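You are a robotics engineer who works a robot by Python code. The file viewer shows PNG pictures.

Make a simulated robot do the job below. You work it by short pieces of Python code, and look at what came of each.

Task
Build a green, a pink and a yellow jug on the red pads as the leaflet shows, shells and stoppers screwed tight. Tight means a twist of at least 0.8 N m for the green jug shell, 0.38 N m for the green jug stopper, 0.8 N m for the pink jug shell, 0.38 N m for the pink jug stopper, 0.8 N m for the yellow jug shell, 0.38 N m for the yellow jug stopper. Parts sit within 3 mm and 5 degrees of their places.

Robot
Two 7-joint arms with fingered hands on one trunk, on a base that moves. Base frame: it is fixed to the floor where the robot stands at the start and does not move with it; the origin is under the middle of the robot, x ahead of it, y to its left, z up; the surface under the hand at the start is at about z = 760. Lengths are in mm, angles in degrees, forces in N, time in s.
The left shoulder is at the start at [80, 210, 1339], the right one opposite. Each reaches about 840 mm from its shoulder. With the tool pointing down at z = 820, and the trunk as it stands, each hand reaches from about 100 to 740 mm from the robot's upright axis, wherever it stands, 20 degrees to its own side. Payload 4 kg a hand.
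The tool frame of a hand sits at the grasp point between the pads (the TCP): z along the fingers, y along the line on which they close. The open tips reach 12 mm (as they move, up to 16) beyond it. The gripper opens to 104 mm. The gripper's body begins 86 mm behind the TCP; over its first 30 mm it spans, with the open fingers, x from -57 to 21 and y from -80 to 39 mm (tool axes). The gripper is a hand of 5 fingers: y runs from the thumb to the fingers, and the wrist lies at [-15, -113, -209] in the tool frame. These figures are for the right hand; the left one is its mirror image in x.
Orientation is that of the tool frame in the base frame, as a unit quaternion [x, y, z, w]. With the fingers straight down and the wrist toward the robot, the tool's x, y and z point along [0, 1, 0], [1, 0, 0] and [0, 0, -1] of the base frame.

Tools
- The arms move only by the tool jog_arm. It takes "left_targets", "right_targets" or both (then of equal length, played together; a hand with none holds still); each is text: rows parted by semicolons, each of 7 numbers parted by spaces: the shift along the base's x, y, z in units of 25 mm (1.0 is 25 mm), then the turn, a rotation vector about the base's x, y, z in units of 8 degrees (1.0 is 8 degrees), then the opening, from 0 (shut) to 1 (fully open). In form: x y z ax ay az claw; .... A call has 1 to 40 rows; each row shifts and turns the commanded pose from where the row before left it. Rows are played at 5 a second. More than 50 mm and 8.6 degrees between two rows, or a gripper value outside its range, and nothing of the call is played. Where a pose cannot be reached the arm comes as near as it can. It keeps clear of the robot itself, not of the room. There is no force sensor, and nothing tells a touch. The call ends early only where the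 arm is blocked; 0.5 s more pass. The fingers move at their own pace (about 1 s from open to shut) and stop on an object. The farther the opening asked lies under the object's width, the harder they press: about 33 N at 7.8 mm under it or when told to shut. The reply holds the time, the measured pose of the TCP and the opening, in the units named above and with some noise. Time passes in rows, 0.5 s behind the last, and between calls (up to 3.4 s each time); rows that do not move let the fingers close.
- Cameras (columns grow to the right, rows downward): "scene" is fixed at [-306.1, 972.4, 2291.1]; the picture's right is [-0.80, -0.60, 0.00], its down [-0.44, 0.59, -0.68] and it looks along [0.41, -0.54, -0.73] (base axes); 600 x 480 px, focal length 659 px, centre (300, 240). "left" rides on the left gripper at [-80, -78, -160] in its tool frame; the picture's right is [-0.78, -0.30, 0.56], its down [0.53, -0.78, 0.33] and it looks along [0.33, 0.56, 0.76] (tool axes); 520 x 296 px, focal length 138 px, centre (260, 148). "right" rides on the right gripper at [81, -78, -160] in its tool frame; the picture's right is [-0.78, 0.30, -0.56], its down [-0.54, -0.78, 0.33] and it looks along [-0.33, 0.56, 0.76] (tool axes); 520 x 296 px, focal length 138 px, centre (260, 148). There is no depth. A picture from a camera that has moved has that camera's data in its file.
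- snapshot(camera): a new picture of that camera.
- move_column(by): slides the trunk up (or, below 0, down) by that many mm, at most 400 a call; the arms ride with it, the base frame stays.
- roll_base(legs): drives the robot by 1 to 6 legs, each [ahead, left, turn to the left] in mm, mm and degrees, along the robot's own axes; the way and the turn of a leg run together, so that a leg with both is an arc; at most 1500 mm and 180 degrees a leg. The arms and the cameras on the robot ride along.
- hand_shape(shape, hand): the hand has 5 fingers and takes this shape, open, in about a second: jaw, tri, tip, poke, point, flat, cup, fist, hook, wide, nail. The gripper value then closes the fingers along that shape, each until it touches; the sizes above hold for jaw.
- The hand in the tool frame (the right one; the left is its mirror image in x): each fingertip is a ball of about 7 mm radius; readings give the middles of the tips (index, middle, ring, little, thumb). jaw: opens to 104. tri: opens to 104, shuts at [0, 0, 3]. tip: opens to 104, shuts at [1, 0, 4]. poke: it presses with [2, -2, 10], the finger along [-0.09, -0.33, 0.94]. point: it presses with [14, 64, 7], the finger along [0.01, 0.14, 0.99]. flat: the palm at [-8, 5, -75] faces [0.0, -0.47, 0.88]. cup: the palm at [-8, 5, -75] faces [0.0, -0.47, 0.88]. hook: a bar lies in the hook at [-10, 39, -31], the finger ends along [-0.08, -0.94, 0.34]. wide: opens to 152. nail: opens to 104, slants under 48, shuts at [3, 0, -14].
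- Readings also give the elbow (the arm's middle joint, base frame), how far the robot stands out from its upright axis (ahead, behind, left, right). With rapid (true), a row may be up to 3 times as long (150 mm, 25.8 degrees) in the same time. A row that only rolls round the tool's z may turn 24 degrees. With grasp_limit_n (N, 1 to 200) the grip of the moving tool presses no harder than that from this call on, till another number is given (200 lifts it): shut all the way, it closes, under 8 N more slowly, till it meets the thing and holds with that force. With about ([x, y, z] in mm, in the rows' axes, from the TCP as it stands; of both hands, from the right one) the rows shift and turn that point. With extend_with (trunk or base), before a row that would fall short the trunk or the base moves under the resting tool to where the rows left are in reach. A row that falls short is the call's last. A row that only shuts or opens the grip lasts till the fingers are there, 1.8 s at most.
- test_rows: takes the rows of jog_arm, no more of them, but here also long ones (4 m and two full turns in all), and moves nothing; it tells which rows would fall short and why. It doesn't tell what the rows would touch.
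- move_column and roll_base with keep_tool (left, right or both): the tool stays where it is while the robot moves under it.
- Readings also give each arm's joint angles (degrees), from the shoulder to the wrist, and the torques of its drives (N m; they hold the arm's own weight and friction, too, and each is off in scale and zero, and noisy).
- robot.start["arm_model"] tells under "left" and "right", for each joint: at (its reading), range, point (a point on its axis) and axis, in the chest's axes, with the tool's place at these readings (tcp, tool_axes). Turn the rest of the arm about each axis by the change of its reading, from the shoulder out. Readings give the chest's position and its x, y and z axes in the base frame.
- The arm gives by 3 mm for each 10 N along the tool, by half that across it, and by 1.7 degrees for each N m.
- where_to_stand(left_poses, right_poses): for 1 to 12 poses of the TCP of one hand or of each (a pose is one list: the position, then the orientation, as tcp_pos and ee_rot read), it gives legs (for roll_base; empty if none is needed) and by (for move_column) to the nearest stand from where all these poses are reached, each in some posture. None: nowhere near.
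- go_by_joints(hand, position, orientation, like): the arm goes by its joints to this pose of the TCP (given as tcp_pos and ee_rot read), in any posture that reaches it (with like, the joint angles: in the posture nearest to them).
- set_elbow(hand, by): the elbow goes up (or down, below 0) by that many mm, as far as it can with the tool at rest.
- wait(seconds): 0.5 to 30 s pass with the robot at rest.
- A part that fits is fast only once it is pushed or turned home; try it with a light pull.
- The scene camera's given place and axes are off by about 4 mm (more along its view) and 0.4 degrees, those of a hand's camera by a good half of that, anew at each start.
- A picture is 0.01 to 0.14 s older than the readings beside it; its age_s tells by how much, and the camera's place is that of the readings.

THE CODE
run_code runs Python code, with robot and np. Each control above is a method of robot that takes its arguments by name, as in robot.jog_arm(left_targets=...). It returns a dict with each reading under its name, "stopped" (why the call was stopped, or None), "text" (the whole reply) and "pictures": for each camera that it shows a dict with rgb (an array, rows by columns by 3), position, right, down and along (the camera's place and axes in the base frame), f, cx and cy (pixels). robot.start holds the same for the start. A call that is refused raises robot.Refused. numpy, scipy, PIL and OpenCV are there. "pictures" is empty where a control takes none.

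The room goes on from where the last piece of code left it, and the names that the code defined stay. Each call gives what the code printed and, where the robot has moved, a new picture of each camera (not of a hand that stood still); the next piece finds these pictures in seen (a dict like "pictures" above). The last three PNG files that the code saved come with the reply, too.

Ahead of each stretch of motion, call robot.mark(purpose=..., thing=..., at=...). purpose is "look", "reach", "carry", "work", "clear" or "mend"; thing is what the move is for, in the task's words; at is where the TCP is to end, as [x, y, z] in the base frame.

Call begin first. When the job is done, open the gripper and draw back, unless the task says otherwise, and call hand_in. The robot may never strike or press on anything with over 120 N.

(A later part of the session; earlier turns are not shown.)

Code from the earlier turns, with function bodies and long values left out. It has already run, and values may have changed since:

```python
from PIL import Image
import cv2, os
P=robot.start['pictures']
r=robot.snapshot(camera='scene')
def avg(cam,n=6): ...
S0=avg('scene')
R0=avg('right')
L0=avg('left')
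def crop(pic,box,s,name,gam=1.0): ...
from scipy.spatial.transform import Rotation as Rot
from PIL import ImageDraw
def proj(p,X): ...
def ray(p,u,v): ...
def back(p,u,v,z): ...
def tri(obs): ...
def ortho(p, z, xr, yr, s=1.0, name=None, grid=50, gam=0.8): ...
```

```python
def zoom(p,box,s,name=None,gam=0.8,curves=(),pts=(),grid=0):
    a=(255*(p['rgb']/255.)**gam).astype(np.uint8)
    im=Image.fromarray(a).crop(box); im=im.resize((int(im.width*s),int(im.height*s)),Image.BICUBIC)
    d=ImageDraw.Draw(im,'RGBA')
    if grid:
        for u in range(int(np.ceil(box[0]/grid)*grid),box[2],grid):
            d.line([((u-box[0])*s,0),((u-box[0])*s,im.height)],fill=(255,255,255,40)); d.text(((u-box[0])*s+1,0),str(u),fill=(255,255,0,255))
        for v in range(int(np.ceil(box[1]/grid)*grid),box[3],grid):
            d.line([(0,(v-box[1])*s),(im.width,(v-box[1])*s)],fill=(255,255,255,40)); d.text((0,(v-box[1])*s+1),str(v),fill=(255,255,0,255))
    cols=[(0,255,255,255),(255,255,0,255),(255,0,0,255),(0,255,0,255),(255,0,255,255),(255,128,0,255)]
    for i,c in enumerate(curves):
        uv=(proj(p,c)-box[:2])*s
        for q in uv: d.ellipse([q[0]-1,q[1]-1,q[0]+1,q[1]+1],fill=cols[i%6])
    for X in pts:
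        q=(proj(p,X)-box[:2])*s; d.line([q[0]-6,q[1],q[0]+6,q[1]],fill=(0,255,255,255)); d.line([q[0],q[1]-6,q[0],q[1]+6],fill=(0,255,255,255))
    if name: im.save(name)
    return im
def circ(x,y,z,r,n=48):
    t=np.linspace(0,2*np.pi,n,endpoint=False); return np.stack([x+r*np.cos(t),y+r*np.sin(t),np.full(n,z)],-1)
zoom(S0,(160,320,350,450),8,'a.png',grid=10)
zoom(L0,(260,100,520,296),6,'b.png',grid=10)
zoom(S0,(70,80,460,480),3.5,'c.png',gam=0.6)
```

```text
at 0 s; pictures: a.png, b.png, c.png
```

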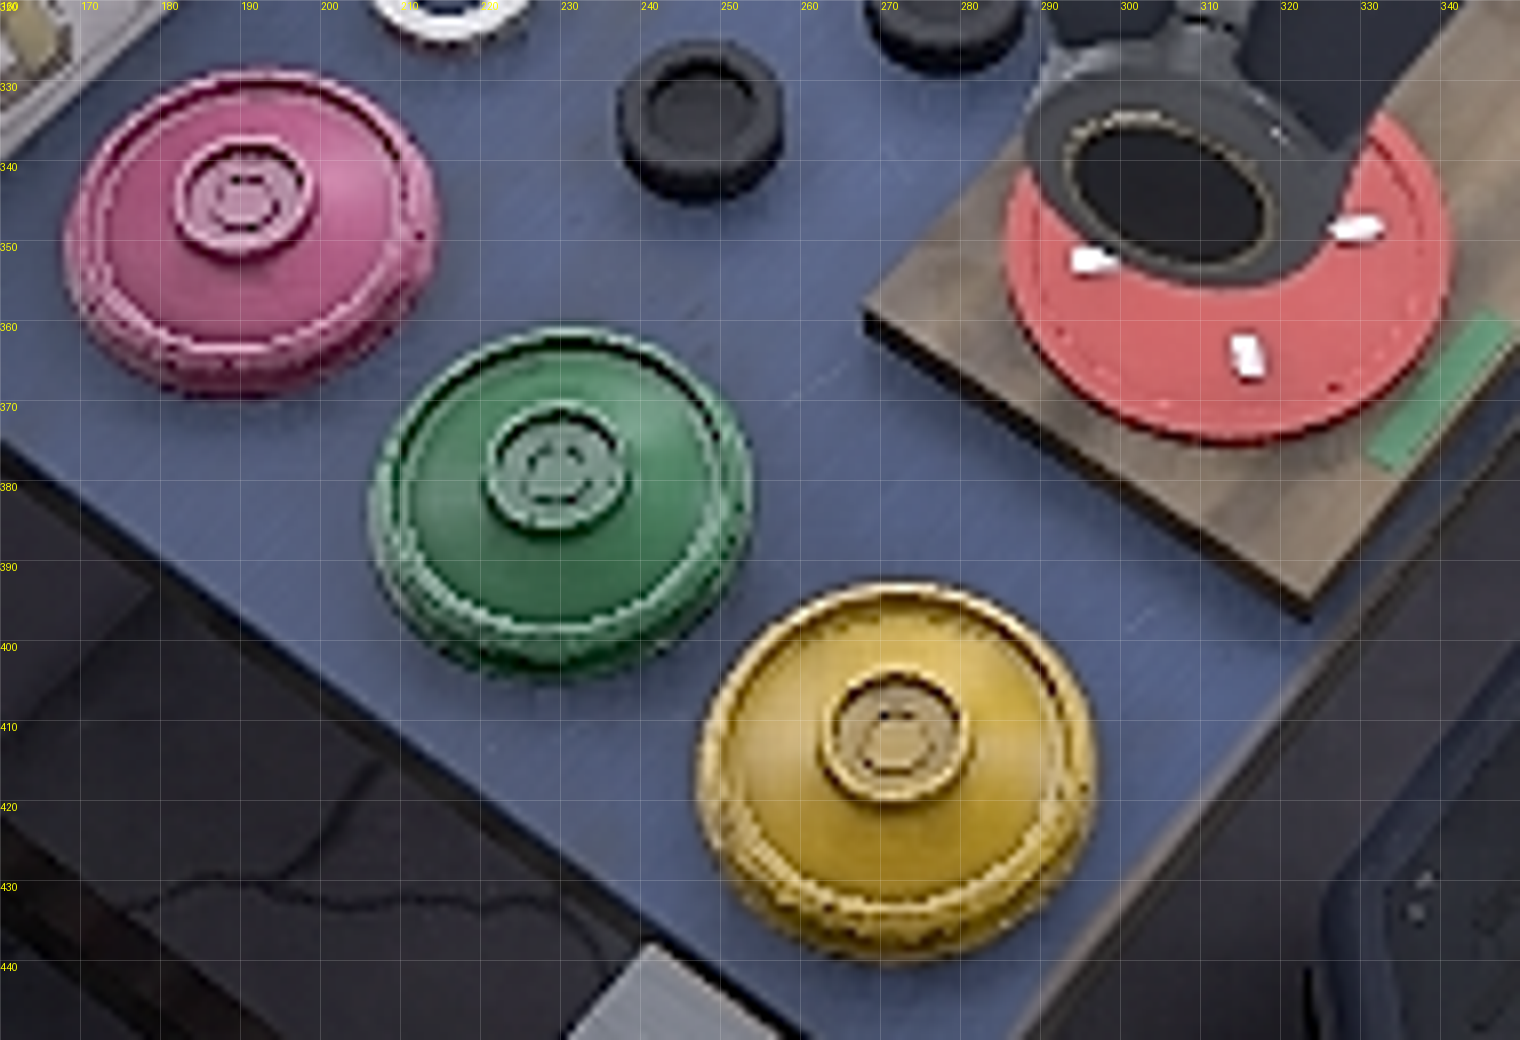

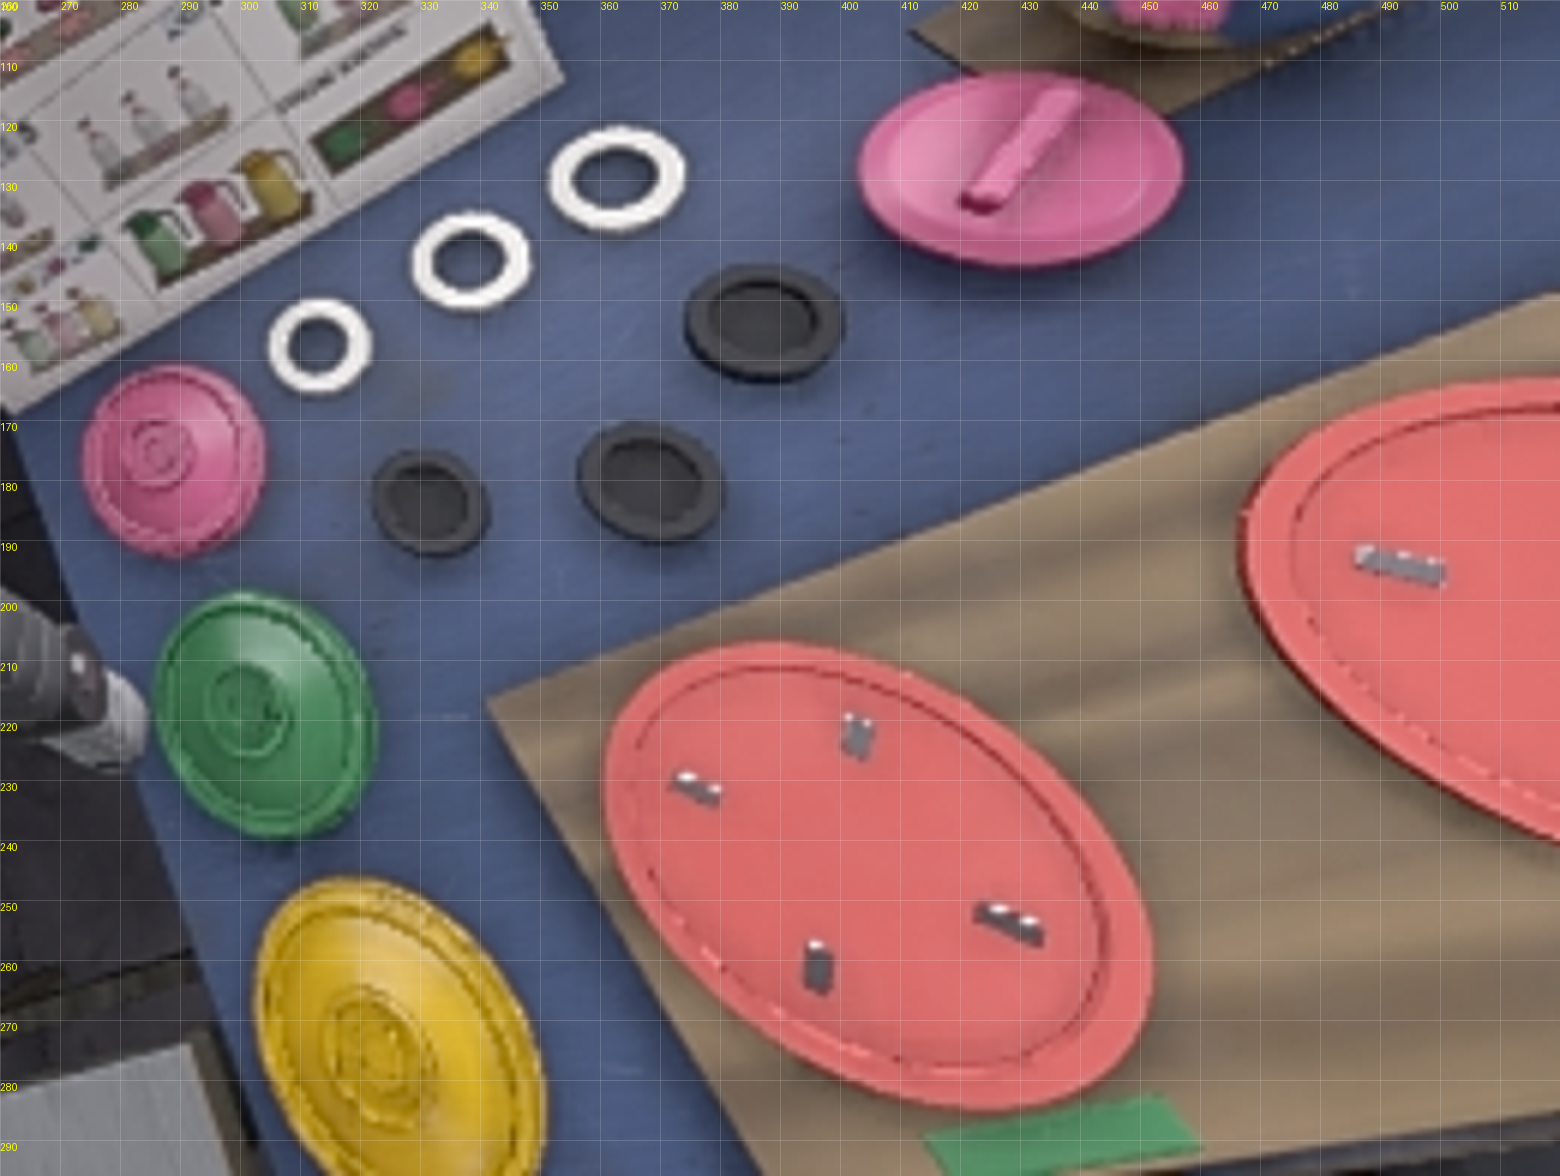

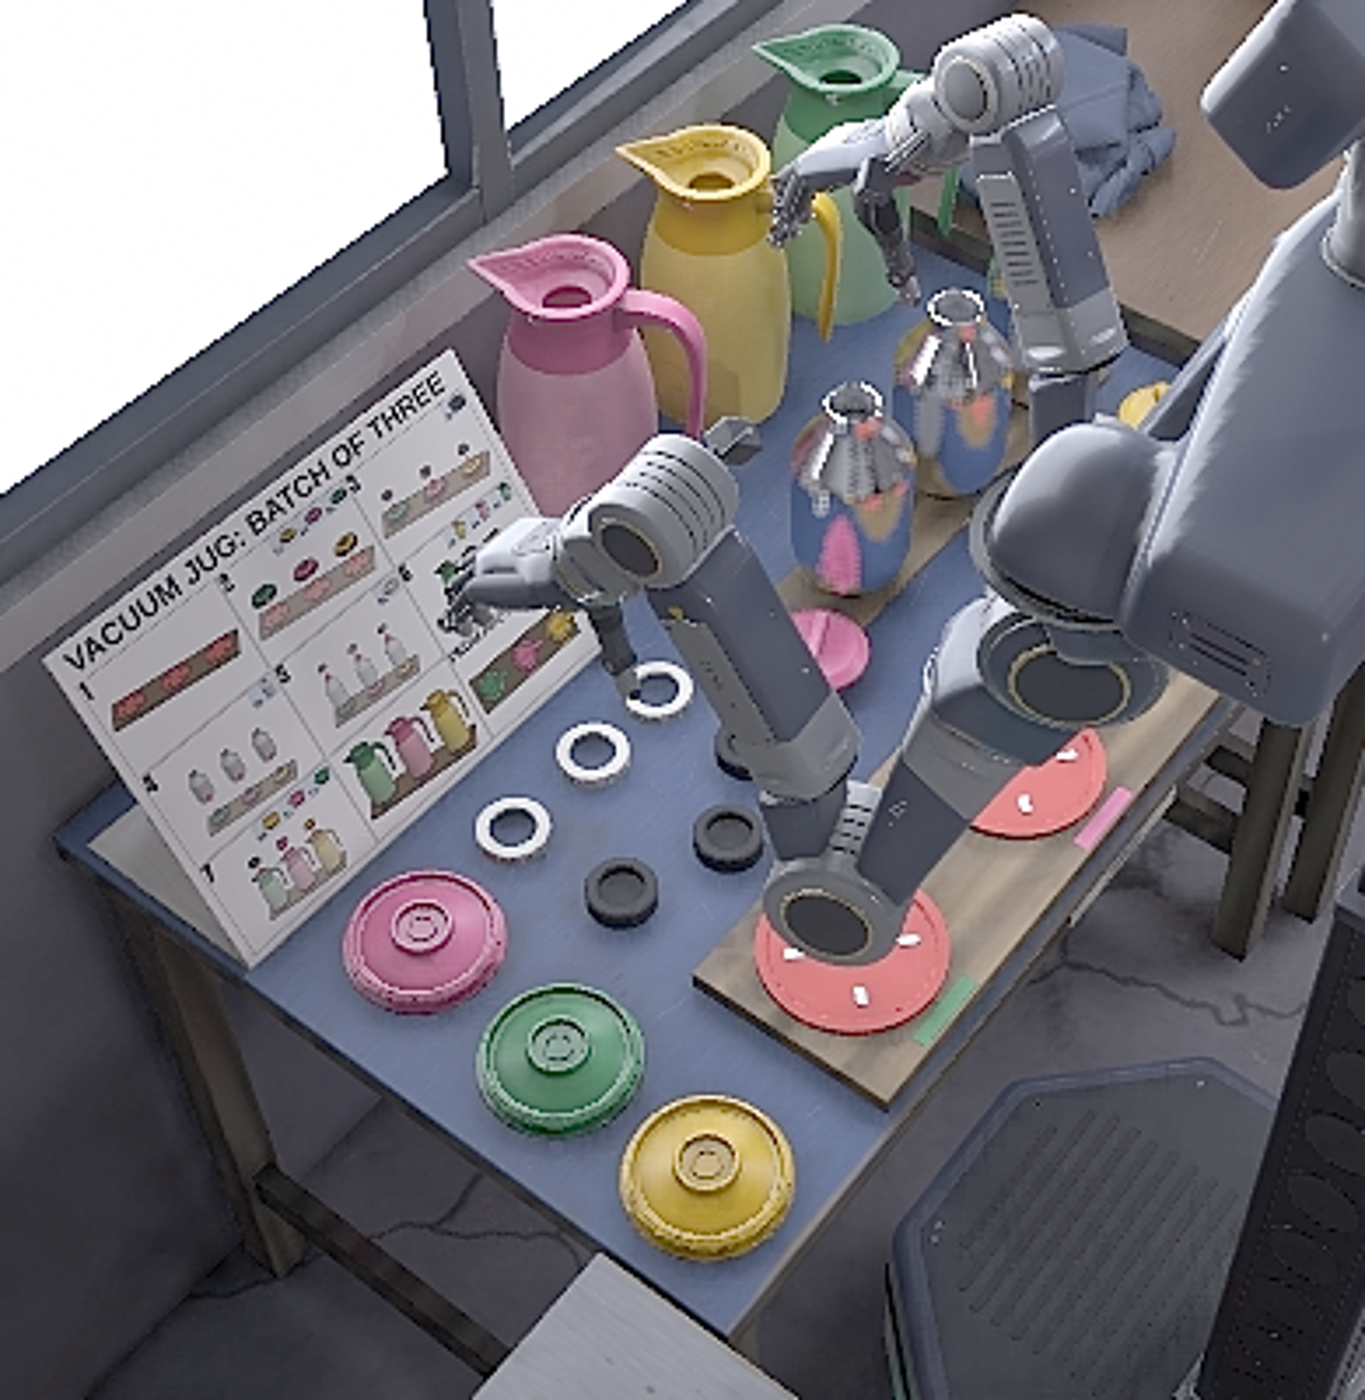

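```python
from scipy.optimize import least_squares
from scipy import ndimage as ndi
def blob(p,u,v,rad,fn):
    a=p['rgb'].astype(float); H,W=a.shape[:2]
    vv,uu=np.mgrid[0:H,0:W]+.5
    w=fn(a)*((uu-u)**2+(vv-v)**2<rad**2)
    return (w*uu).sum()/w.sum(),(w*vv).sum()/w.sum()
def edgepts(p,c,n=72,win=2.5,score=None,arc=None,thr=0):
    # c=(x,y,z,r); returns edge px along image normals
    t=np.linspace(0,2*np.pi,n,endpoint=False) if arc is None else np.radians(np.linspace(arc[0],arc[1],n))
    f=lambda r,t:proj(p,np.stack([c[0]+r*np.cos(t),c[1]+r*np.sin(t),np.full(len(t),c[2])],-1))
    a=f(c[3],t); tg=f(c[3],t+1e-3)-a; nr=np.stack([tg[:,1],-tg[:,0]],-1); nr/=np.linalg.norm(nr,axis=1)[:,None]
    out=f(c[3]+.5,t)-a; nr*=np.sign((nr*out).sum(1))[:,None]
    img=p['rgb'].astype(float); H,W=img.shape[:2]
    ch=[img[...,i] for i in range(3)] if score is None else [score(img)]
    s=np.arange(-win-.5,win+.51,.1); res=[]
    for i in range(len(t)):
        q=a[i]+s[:,None]*nr[i]
        if q[:,0].min()<1 or q[:,1].min()<1 or q[:,0].max()>W-1 or q[:,1].max()>H-1: continue
        pr=np.stack([ndi.map_coordinates(k,[q[:,1]-.5,q[:,0]-.5],order=1) for k in ch],-1)
        pr=ndi.gaussian_filter1d(pr,4,axis=0,mode='nearest')
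        g=np.gradient(pr,axis=0)*10
        g=np.linalg.norm(g,axis=1) if score is None else -g[:,0]
        k=np.argmax(g[5:-5])+5
        if k<=5 or k>=len(s)-6 or g[k]<thr: continue
        res.append(q[k])
    return np.array(res).reshape(-1,2)
def circres(p,uv,c):
    d=p['along']+np.outer((uv[:,0]-p['cx'])/p['f'],p['right'])+np.outer((uv[:,1]-p['cy'])/p['f'],p['down'])
    k=(c[2]-p['position'][2])/d[:,2]
    X=p['position']+d*k[:,None]
    return np.hypot(X[:,0]-c[0],X[:,1]-c[1])-c[3]
def fitc(ps,c,free=(0,1,3),score=None,arcs=None,wins=(3,2,1.5),thr=4,ret=False):
    c=np.array(c,float); free=list(free)
    if isinstance(ps,dict): ps=[ps]
    if arcs is None: arcs=[None]*len(ps)
    for w in wins:
        E=[edgepts(p,c,win=w,score=score,arc=a,thr=thr) for p,a in zip(ps,arcs)]
        def fun(x):
            cc=c.copy(); cc[free]=x
            return np.concatenate([circres(p,e,cc) for p,e in zip(ps,E)])
        r=least_squares(fun,c[free],loss='cauchy',f_scale=0.7); c[free]=r.x
    info=(len(r.fun),round(float(np.median(abs(r.fun))),2))
    return (c,info,E) if ret else (np.round(c,1),info)
white=lambda a:a.min(-1)
red=lambda a:a[...,0]-a[...,1]
for nm,p,dy in [('S',S0,0),('L',L0,2),('R',R0,6)]:
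    for y in (227,129,45): print(nm,'seal',fitc(p,(550,y+dy,770,31),score=white), fitc(p,(550,y+dy,770,18),score=lambda a:-white(a)))
print(fitc(S0,(262,156,780,75),score=red)); print(fitc(L0,(259,162,780,75),score=red)); print(fitc(R0,(257,168,780,75),score=red))
print(fitc(S0,(262,-70,780,75),score=red)); print(fitc(L0,(259,-66,780,75),score=red)); print(fitc(R0,(257,-61,780,75),score=red));print(fitc(R0,(257,-288,780,75),score=red))
# shells
zoom(S0,(190,80,400,290),7,'a.png',grid=10)
zoom(R0,(190,70,330,250),8,'b.png',grid=10)
zoom(L0,(320,0,520,150),7,'c.png',grid=10)
```

```text
S seal (array([551.3, 226.5, 770. ,  29.9]), (72, 0.4)) (array([551.2, 226.5, 770. ,  19.4]), (72, 0.35))
S seal (array([550.2, 128.2, 770. ,  30. ]), (72, 0.45)) (array([550.3, 128.3, 770. ,  19.5]), (72, 0.46))
S seal (array([550.5,  44. , 770. ,  30. ]), (69, 0.51)) (array([550.1,  44.6, 770. ,  19.4]), (67, 0.41))
L seal (array([551.8, 229.8, 770. ,  30.4]), (72, 0.37)) (array([551.6, 230.2, 770. ,  18.8]), (72, 0.34))
L seal (array([551.5, 131.8, 770. ,  30.2]), (72, 0.37)) (array([551.5, 131.9, 770. ,  19.2]), (72, 0.34))
L seal (array([551.6,  47.7, 770. ,  30.4]), (72, 0.36)) (array([551.6,  47.7, 770. ,  19.4]), (72, 0.35))
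R seal (array([550.8, 233.6, 770. ,  30.5]), (72, 0.3)) (array([550.9, 233.8, 770. ,  19.2]), (72, 0.28))
R seal (array([550.4, 135. , 770. ,  30.5]), (72, 0.35)) (array([550.4, 135.2, 770. ,  19.3]), (72, 0.31))
R seal (array([550.4,  50.2, 770. ,  30.5]), (72, 0.28)) (array([550.4,  50.4, 770. ,  19.3]), (72, 0.29))
(array([259.9, 158.7, 780. ,  75.5]), (51, 0.3))
(array([259.6, 162.4, 780. ,  76.1]), (72, 0.2))
(array([257.1, 166.9, 780. ,  76.3]), (36, 0.18))
(array([260.2, -67.2, 780. ,  75.8]), (32, 0.29))
(array([260.5, -64.6, 780. ,  75.8]), (31, 0.14))
(array([256.3, -61.2, 780. ,  76.8]), (49, 0.17))
(array([ 255.9, -290.7,  780. ,   77.5]), (40, 0.3))
at 0 s; pictures: a.png, b.png, c.png
```

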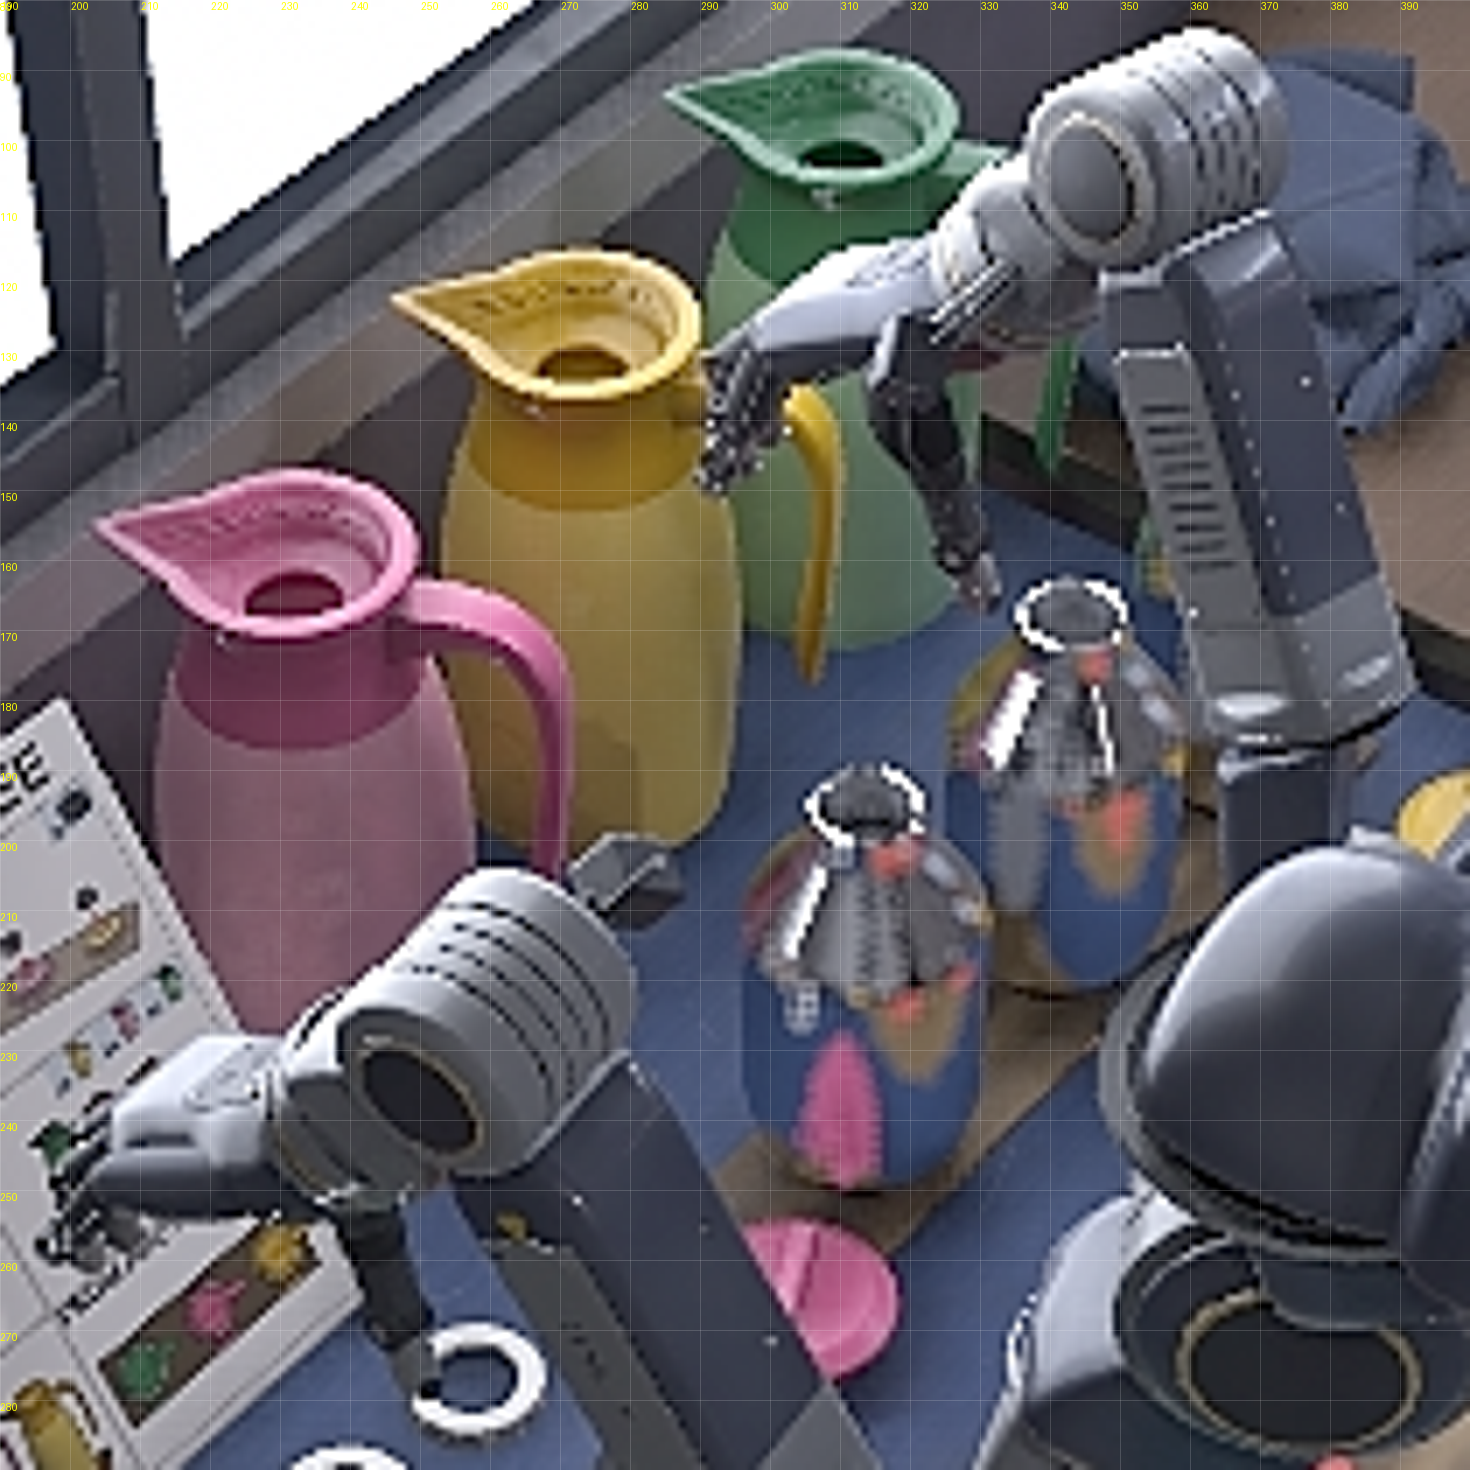

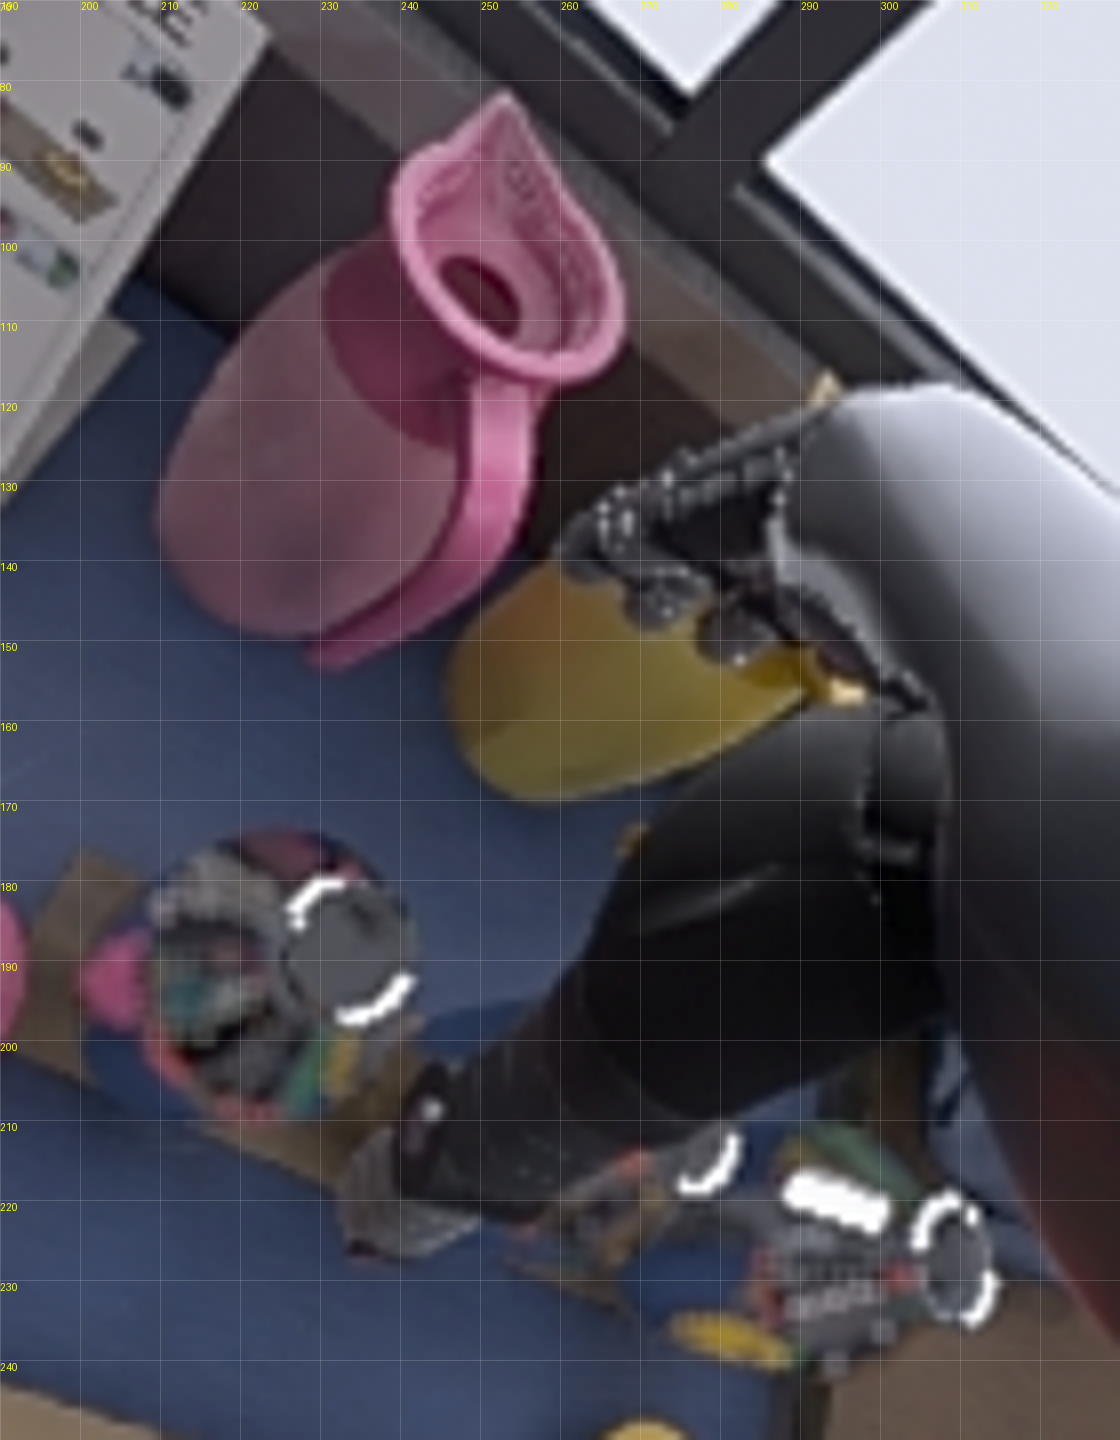

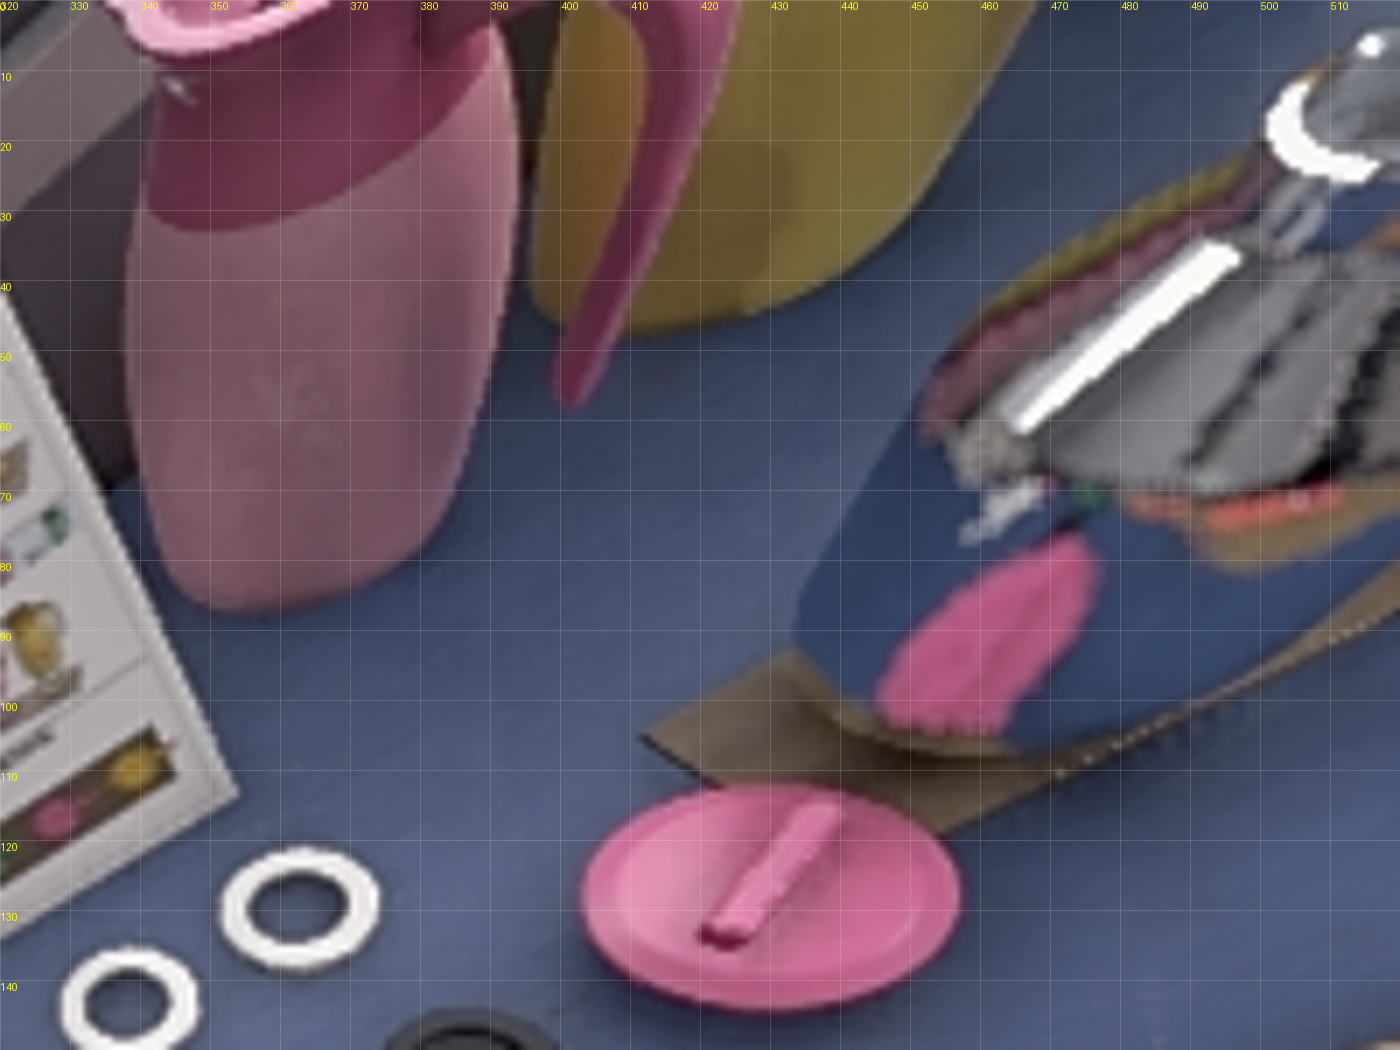

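```python
np.set_printoptions(precision=1,suppress=True,linewidth=160)
print('spout',tri([(S0,203.5,155),(R0,253,81.3)]))
print('rim',tri([(S0,231.5,159),(R0,253.3,102)]))
print('hole',tri([(S0,232,166.5),(R0,249.5,107.5)]))
print('handle tip',tri([(L0,400.5,57.5),(R0,229.5,152.5)]))
print('liner',tri([(S0,313.5,195),(R0,233.5,189)]))
print('board corner',tri([(S0,268,358),(L0,341,217)]))
print('leaflet corner',tri([(L0,354,113.5),(R0,181.5,143)]))
print('leaflet corner L',tri([(L0,262,169),(R0,38,60),(S0,141.5,356)]))
print('leaflet top',tri([(L0,314.3,29.3),(R0,223.3,74),(S0,199,179.5)]))
pk=lambda a:a[...,0]-a[...,1]*0.5-a[...,2]*0.3
print('stopper',fitc([L0,R0],(460,-48,800,42),free=(0,1,2,3),score=lambda a:a[...,0],wins=(5,3,2)))
print('shell rim',fitc([S0,R0],(740,-85,1020,48),free=(0,1,2,3),score=lambda a:a.sum(-1)/3,wins=(3,3,2)))
AM=robot.start['arm_model']
def fk(side,q,chest=np.array([3.7,-.1,1339.]),cax=np.eye(3),full=False):
    m=AM[side]; R=np.eye(3); t=np.zeros(3); pts=[]
    for i in range(7):
        p=np.array(m['point'][i]); a=np.array(m['axis'][i]); a=a/np.linalg.norm(a)
        pts.append(chest+cax.T@(R@p+t))
        Ri=Rot.from_rotvec(a*np.radians(q[i]-m['at'][i])).as_matrix()
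        t=R@(p-Ri@p)+t; R=R@Ri
    P_=chest+cax.T@(R@np.array(m['tcp'])+t); O=cax.T@R@np.array(m['tool_axes']).T
    return (P_,O,pts) if full else (P_,O)
print(fk('left',AM['left']['at']))
def ik(side,P_,O,q0=None,chest=np.array([3.7,-.1,1339.]),w=0.02,margin=3):
    m=AM[side]; lo=np.array(m['range'])[:,0]+margin; hi=np.array(m['range'])[:,1]-margin
    q0=np.clip(np.array(m['at'] if q0 is None else q0,float),lo+.1,hi-.1)
    def f(q):
        a,b=fk(side,q,chest)
        return np.concatenate([a-P_,np.degrees(Rot.from_matrix(b@O.T).as_rotvec())*4,w*(q-q0)])
    r=least_squares(f,q0,bounds=(lo,hi)); return r.x,np.linalg.norm(r.fun[:6])
DOWN=np.array([[0,1,0],[1,0,0],[0,0,-1.]]).T
def Rz(a): return Rot.from_euler('z',a,degrees=True).as_matrix()
def Rx(a): return Rot.from_euler('x',a,degrees=True).as_matrix()
def Ry(a): return Rot.from_euler('y',a,degrees=True).as_matrix()
for yaw in (0,-30,-60,-90):
  for pos in [(382,365,780),(535,350,780),(236,372,780),(259,163,795),(259,-64,795),(259,-291,795)]:
    q,e=ik('left',np.array(pos,float),Rz(yaw)@DOWN)
    print(yaw,pos,q,round(e,1),fk('left',q,full=True)[2][3])
```

```text
spout (array([ 817.8,  -51.5, 1042.5]), [array([-0.1, -0.1]), array([-0.1,  0. ])])
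rim (array([ 737.9,  -84.7, 1044.6]), [array([-0. ,  0.1]), array([ 0.1, -0.1])])
hole (array([ 742.2,  -87.8, 1012.5]), [array([-0.1, -0.1]), array([-0.1,  0.1])])
handle tip (array([ 655.7, -132.9,  842.7]), [array([0.4, 0.2]), array([ 0.1, -0.3])])
liner (array([ 497.6, -159.1,  982.1]), [array([-0.4, -0. ]), array([0.1, 0.4])])
board corner (array([345.7, 250.6, 777.2]), [array([-0.5, -0. ]), array([0.4, 0.2])])
leaflet corner (array([619.2,  30.6, 769.9]), [array([-0.1, -0.1]), array([-0. ,  0.1])])
leaflet corner L (array([623.4, 447.5, 771.2]), [array([-0.1, -0.1]), array([ 0.1, -0. ]), array([0.2, 0.1])])
leaflet top (array([ 763.6,   29.4, 1031.5]), [array([ 0.4, -1.1]), array([-0.2,  0.2]), array([-0.4,  0.5])])
stopper (array([459.9, -55.4, 791.9,  45.6]), (144, 0.4))
shell rim (array([ 741.1,  -87.6, 1023.7,   32.9]), (136, 1.38))
(array([ 426.4,  271.1, 1131.7]), array([[ 0.,  1.,  0.],
       [ 1.,  0.,  0.],
       [ 0.,  0., -1.]]))
0 (382, 365, 780) [ 37.8  -4.4   4.2  80.4  31.3 -51.3 -56.4] 0.0 [  48.5  181.8 1041.6]
0 (535, 350, 780) [ 30.1  19.3  -8.7  55.3  23.4 -41.6 -34.1] 0.0 [ 149.5  252.1 1049.9]
0 (236, 372, 780) [ 46.5 -19.3  19.3  90.3  45.3 -62.  -82.5] 0.0 [   5.6  119.8 1062.2]
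0 (259, 163, 795) [ 18.5 -42.3 -10.7 102.9   1.2 -25.  -13.8] 0.0 [-125.4  143.9 1130.2]
0 (259, -64, 795) [-16.4  -4.4 -55.1  81.7 -40.9 -70.6  82.2] 0.0 [  52.8  234.7 1041.1]
0 (259, -291, 795) [-78.6  50.7 -33.6  11.6 -12.1 -64.5 105.8] 0.1 [ 135.8   -6.  1136.6]
-30 (382, 365, 780) [ 43.7   6.    3.9  70.5  37.7 -71.9 -88.2] 0.0 [  90.7  216.2 1039. ]
-30 (535, 350, 780) [ 31.4  29.3  -2.7  41.5  39.7 -56.6 -77.1] 0.0 [ 191.4  277.5 1068.4]
-30 (236, 372, 780) [  49.2   -7.2   21.7   82.3   38.9  -85.3 -107.6] 0.0 [  50.3  161.8 1044. ]
-30 (259, 163, 795) [ 13.5 -35.9   0.6 101.9  37.4 -44.1 -66.2] 0.0 [-105.6  164.  1107.6]
-30 (259, -64, 795) [ -3.2 -18.3 -45.   88.6 -31.  -41.9  29.7] 0.0 [ -25.5  229.2 1058.8]
-30 (259, -291, 795) [-63.9  36.  -37.1  39.  -16.  -55.2  75.8] 0.0 [ 163.8   67.7 1087.3]
-60 (382, 365, 780) [  47.3   17.6   -2.7   57.3   36.4  -86.8 -110.8] 0.0 [ 129.4  262.5 1047.6]
-60 (535, 350, 780) [  30.5   48.1    4.1   11.2   37.3  -66.8 -110.6] 0.1 [ 262.8  314.7 1124.9]
-60 (236, 372, 780) [  55.     2.8   13.4   73.9   28.  -100.3 -129. ] 0.0 [  82.3  202.4 1038.8]
-60 (259, 163, 795) [ 20.1 -25.1   2.1  97.4  39.9 -71.4 -94.8] 0.0 [ -55.1  158.5 1075.9]
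-60 (259, -64, 795) [ -4.8 -15.8 -33.7  89.5   9.2 -42.7 -30. ] 0.0 [ -15.1  228.3 1055. ]
-60 (259, -291, 795) [-54.3  30.3 -34.8  46.9  -1.3 -39.5  31. ] 0.0 [ 170.6  104.3 1072.3]
-90 (382, 365, 780) [  45.9   28.5  -11.3   43.1   34.2  -95.3 -131.2] 0.0 [ 166.   302.2 1066.6]
-90 (535, 350, 780) [  28.1   53.6    1.3    5.    31.4  -75.2 -131. ] 29.0 [ 283.7  317.  1145.8]
-90 (236, 372, 780) [  58.9    9.1   -0.5   67.2   19.4 -108.1 -147.6] 0.0 [  95.7  233.2 1040.1]
-90 (259, 163, 795) [  19.3  -14.1    0.    90.8   34.6  -90.7 -113.2] 0.0 [  -6.   178.6 1053.1]
-90 (259, -64, 795) [ -0.6  -6.7 -34.2  84.2  30.7 -60.2 -67.2] 0.0 [  30.1  220.9 1043.2]
-90 (259, -291, 795) [-50.7  33.2 -29.6  41.6  35.4 -38.  -30.5] 0.0 [ 183.8   99.4 1079.1]
at 0 s; pictures: none, as the robot has not moved
```

```python
from scipy.spatial.transform import Slerp
ST=dict(robot.start)
def pose(side,r=None):
    r=r or ST
    return np.array(r[side+'_tcp_pos'],float),Rot.from_quat(r[side+'_ee_rot']).as_matrix()
CMD={s:[pose(s)[0],DOWN.copy(),1.0] for s in ('left','right')}
def yawof(O): return np.degrees(np.arctan2(O[1,1],O[0,1]))
def D(yaw): return Rz(yaw)@DOWN
def plan(side,wps,v=32,w=6.5,blend=30,vend=None,start=None):
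    # wps: list of (pos,R or None,open or None[,speed]); smooth rows through them
    p0,R0_,g0=start or CMD[side]
    Ps=[np.array(p0,float)];Rs=[R0_];Gs=[g0];Vs=[]
    for wp in wps:
        Ps.append(np.array(wp[0],float) if wp[0] is not None else Ps[-1]);Rs.append(Rs[-1] if wp[1] is None else wp[1]);Gs.append(Gs[-1] if wp[2] is None else wp[2]);Vs.append(wp[3] if len(wp)>3 else v)
    T=[0]
    for i in range(len(wps)):
        ang=np.degrees(Rot.from_matrix(Rs[i+1]@Rs[i].T).magnitude())
        T.append(T[-1]+max(np.linalg.norm(Ps[i+1]-Ps[i])/Vs[i],ang/w,abs(Gs[i+1]-Gs[i])/0.25,1e-3))
    T=np.array(T); dt=0.05; sig=0.7; pad=2*sig
    n=int(np.ceil(T[-1]+2*pad*0.7))
    tt=np.arange(-6,n+6,dt); off=pad*0.7; sc=T[-1]/max(n-2*off,1e-6)
    tau=np.clip((tt-off)*sc,0,T[-1])
    Pq=np.stack([np.interp(tau,T,np.array(Ps)[:,k]) for k in range(3)],-1)
    Gq=np.interp(tau,T,Gs)
    Q=Slerp(T,Rot.from_matrix(np.array(Rs)))(tau).as_quat()
    for i in range(1,len(Q)):
        if Q[i]@Q[i-1]<0:Q[i]*=-1
    sm=lambda a:ndi.gaussian_filter1d(a,sig/dt,axis=0,mode='nearest')
    Pq,Q=sm(Pq),sm(Q)
    out=[]
    for k in range(1,n+1):
        i=int(round((k+6)/dt)); out.append([Pq[i],Rot.from_quat(Q[i]).as_matrix(),float(Gq[i])])
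    out[-1]=[Ps[-1],Rs[-1],Gs[-1]]
    return out
def rows(side,seq,start=None):
    p,R,g=start or CMD[side]; L=[]
    for P_,O,G in seq:
        d=(P_-p)/25; a=np.degrees(Rot.from_matrix(O@R.T).as_rotvec())/8
        L.append(' '.join('%.4f'%x for x in list(d)+list(a)+[min(1,max(0,G))])); p,R=P_,O
    return '; '.join(L)
def show(r,sides=('left','right')):
    print('t',r.get('t'),'stopped:',r['stopped'])
    for s in sides:
        p,O=pose(s,r); e=np.degrees(Rot.from_matrix(O@CMD[s][1].T).as_rotvec())
        print(s,'tcp',p,'yaw %.1f'%yawof(O),'err',p-CMD[s][0],'rot err',e,'grip',r[s+'_grip_width'],'\n   q',r[s+'_joint angles'],'elbow',r[s+'_elbow'],'\n   tq',r[s+'_joint torques'])
    print('chest',r['chest position'],'base',r['robot x, y, heading'])
def upd(r):
    ST.update({k:v for k,v in r.items()}); return r
def play(left=None,right=None,test=False,quiet=False,**kw):
    seqs={s:list(q) for s,q in (('left',left),('right',right)) if q}
    n=max(len(q) for q in seqs.values())
    for s in seqs: seqs[s]+= [seqs[s][-1]]*(n-len(seqs[s]))
    if test:
        r=robot.test_rows(**{s+'_targets':rows(s,q[:40]) for s,q in seqs.items()}); print(n,'rows;',r['text']); return r
    for i in range(0,n,40):
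        r=robot.jog_arm(**{s+'_targets':rows(s,q[i:i+40]) for s,q in seqs.items()},**kw); upd(r)
        for s,q in seqs.items(): CMD[s]=list(q[i:i+40][-1])
        if r['stopped']:
            print(r['text']); break
    if not quiet: show(r,tuple(seqs))
    return r
def column(by,**kw):
    r=upd(robot.move_column(by=by,**kw))
    if not kw:
        for s in CMD: CMD[s][0]=CMD[s][0]+[0,0,by]
    show(r); return r
L=plan('left',[((520,352,900),D(-60),None)])
R=plan('right',[((430,-440,1180),D(20),None)])
play(L,R,test=True)
print(robot.where_to_stand(left_poses=[list(p)+list(Rot.from_matrix(D(-60)).as_quat()) for p in [(535,350,780),(382,365,780),(236,372,780),(259,163,790),(259,-64,790),(259,-291,790)]])['text'])
```

```text
13 rows; every row is in reach
left fingertips at the last pose, as now bent (base frame): [[543.0, 297.0, 897.0], [558.0, 305.0, 896.0], [573.0, 313.0, 900.0], [585.0, 323.0, 919.0], [490.0, 402.0, 898.0]]
right fingertips at the last pose, as now bent (base frame): [[481.0, -415.0, 1177.0], [488.0, -431.0, 1176.0], [494.0, -447.0, 1180.0], [497.0, -461.0, 1199.0], [373.0, -460.0, 1178.0]]
legs: [[75.0, 0.0, 0.0]]
by: -100.0
at 0 s; pictures: scene
```

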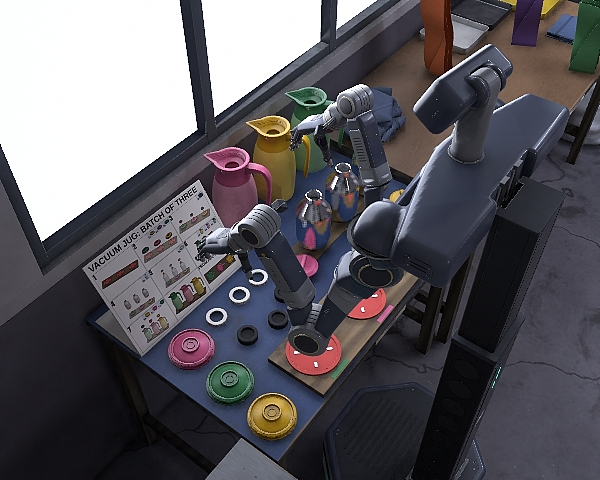

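```python
def tst(side,pos,O):
    r=robot.test_rows(**{side+'_targets':rows(side,[[np.array(pos,float),O,1.0]])}); return r['text'].split('\n')[0:-1]
for yaw in (-60,-45):
  for p in [(535,350,780),(382,365,780),(236,372,780),(259,163,790),(259,-64,790),(259,-291,790)]:
    print(yaw,p,tst('left',p,D(yaw)))
for p in [(535,350,780),(382,365,780),(236,372,780),(259,163,790),(259,-64,790),(259,-291,790)]:
    print(p,robot.where_to_stand(left_poses=[list(p)+list(Rot.from_matrix(D(-60)).as_quat())])['text'])
```

```text
-60 (535, 350, 780) ['every row is in reach']
-60 (382, 365, 780) ['every row is in reach']
-60 (236, 372, 780) ['every row is in reach']
-60 (259, 163, 790) ['every row is in reach']
-60 (259, -64, 790) ['every row is in reach']
-60 (259, -291, 790) ['left hand would fall short: row 1 (row 1: the arm would meet the other arm; short by 311.0 mm and 28.0 degrees; another posture of the arm reaches the last pose; with extend_with the robot looks for a place from which the rows are in reach)']
-45 (535, 350, 780) ['every row is in reach']
-45 (382, 365, 780) ['every row is in reach']
-45 (236, 372, 780) ['every row is in reach']
-45 (259, 163, 790) ['every row is in reach']
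-45 (259, -64, 790) ['every row is in reach']
-45 (259, -291, 790) ['left hand would fall short: row 1 (row 1: the arm would meet the other arm; short by 326.0 mm and 21.0 degrees; another posture of the arm reaches the last pose; with extend_with the robot looks for a place from which the rows are in reach)']
(535, 350, 780) legs: [[75.0, 75.0, 0.0]]
by: -100.0
(382, 365, 780) legs: []
by: -100.0
(236, 372, 780) legs: []
by: 0.0
(259, 163, 790) legs: []
by: 0.0
(259, -64, 790) legs: []
by: 0.0
(259, -291, 790) legs: [[75.0, -75.0, 0.0]]
by: 0.0
at 0 s; pictures: scene
```

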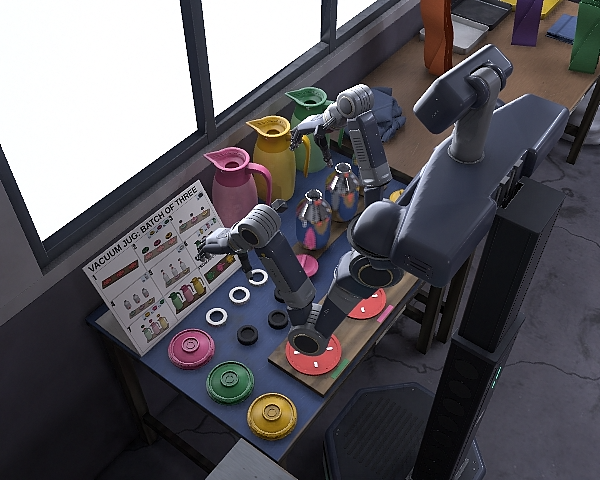

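```python
robot.mark(purpose='reach',thing='pink jug base',at=[535,350,782])
column(-70)
upd(robot.hand_shape(shape='wide',hand='left'))
L=plan('left',[((520,352,950),D(-50),1.0),((533,351,860),D(-60),1.0)])
R=plan('right',[((440,-300,1130),D(0),1.0),((400,-450,1130),D(-10),1.0)])
r=play(L,R)
print(r['left_fingertips'])
L1=avg('left',4);R1=avg('right',4);S1=avg('scene',4)
zoom(L1,(0,0,520,296),3,'a.png');zoom(R1,(0,0,520,296),3,'b.png',gam=.7)
```

```text
t 1.4 stopped: None
left tcp [ 428.2  271.7 1058.8] yaw -0.0 err [ 0.8 -1.7 -1.3] rot err [-0.1  0.1  0. ] grip 103.5 
   q [26.8, 28.3, -9.5, 124.4, 16.2, -115.4, -5.0] elbow [192.8, 269.9, 994.0] 
   tq [0.81, 6.44, 0.98, 1.91, 0.14, 1.31, -0.15]
right tcp [ 480.7 -115.9 1097.7] yaw 0.2 err [ 0.6  0.4 -1.2] rot err [-0.1  0.1  0.2] grip 103.7 
   q [-41.0, 46.3, 30.9, 113.1, -30.7, -111.5, -11.5] elbow [228.5, -69.5, 1049.6] 
   tq [-0.17, 9.12, -2.4, 1.99, 0.27, 1.01, 0.22]
chest [3.1, 0.9, 1269.0] base [1.5, 0.6, 0.1]
t 6.2 stopped: None
left tcp [533.5 347.9 859.2] yaw -59.7 err [ 0.5 -3.1 -0.8] rot err [-0.   0.1  0.3] grip 151.8 
   q [36.5, 40.1, -10.9, 54.8, 44.1, -91.9, -85.2] elbow [220.1, 318.4, 1026.9] 
   tq [0.62, 10.81, 1.66, 3.79, 1.05, 0.18, -0.1]
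right tcp [ 398.9 -449.1 1129.5] yaw -9.8 err [-1.1  0.9 -0.5] rot err [-0.4  0.1  0.2] grip 103.6 
   q [-5.0, 93.0, 76.5, 108.9, -59.4, -102.3, -87.1] elbow [378.2, -165.5, 1279.9] 
   tq [-0.27, 10.42, -5.19, -0.89, 0.8, 0.08, 0.23]
chest [3.4, 0.2, 1269.5] base [1.5, 0.6, 0.1]
[[-6.3, 81.7, -15.3], [11.4, 83.1, -13.4], [28.1, 84.1, -17.8], [45.9, 77.3, -39.1], [0.1, -83.1, -15.1]]
at 6 s; pictures: scene, right, left, a.png, b.png
```

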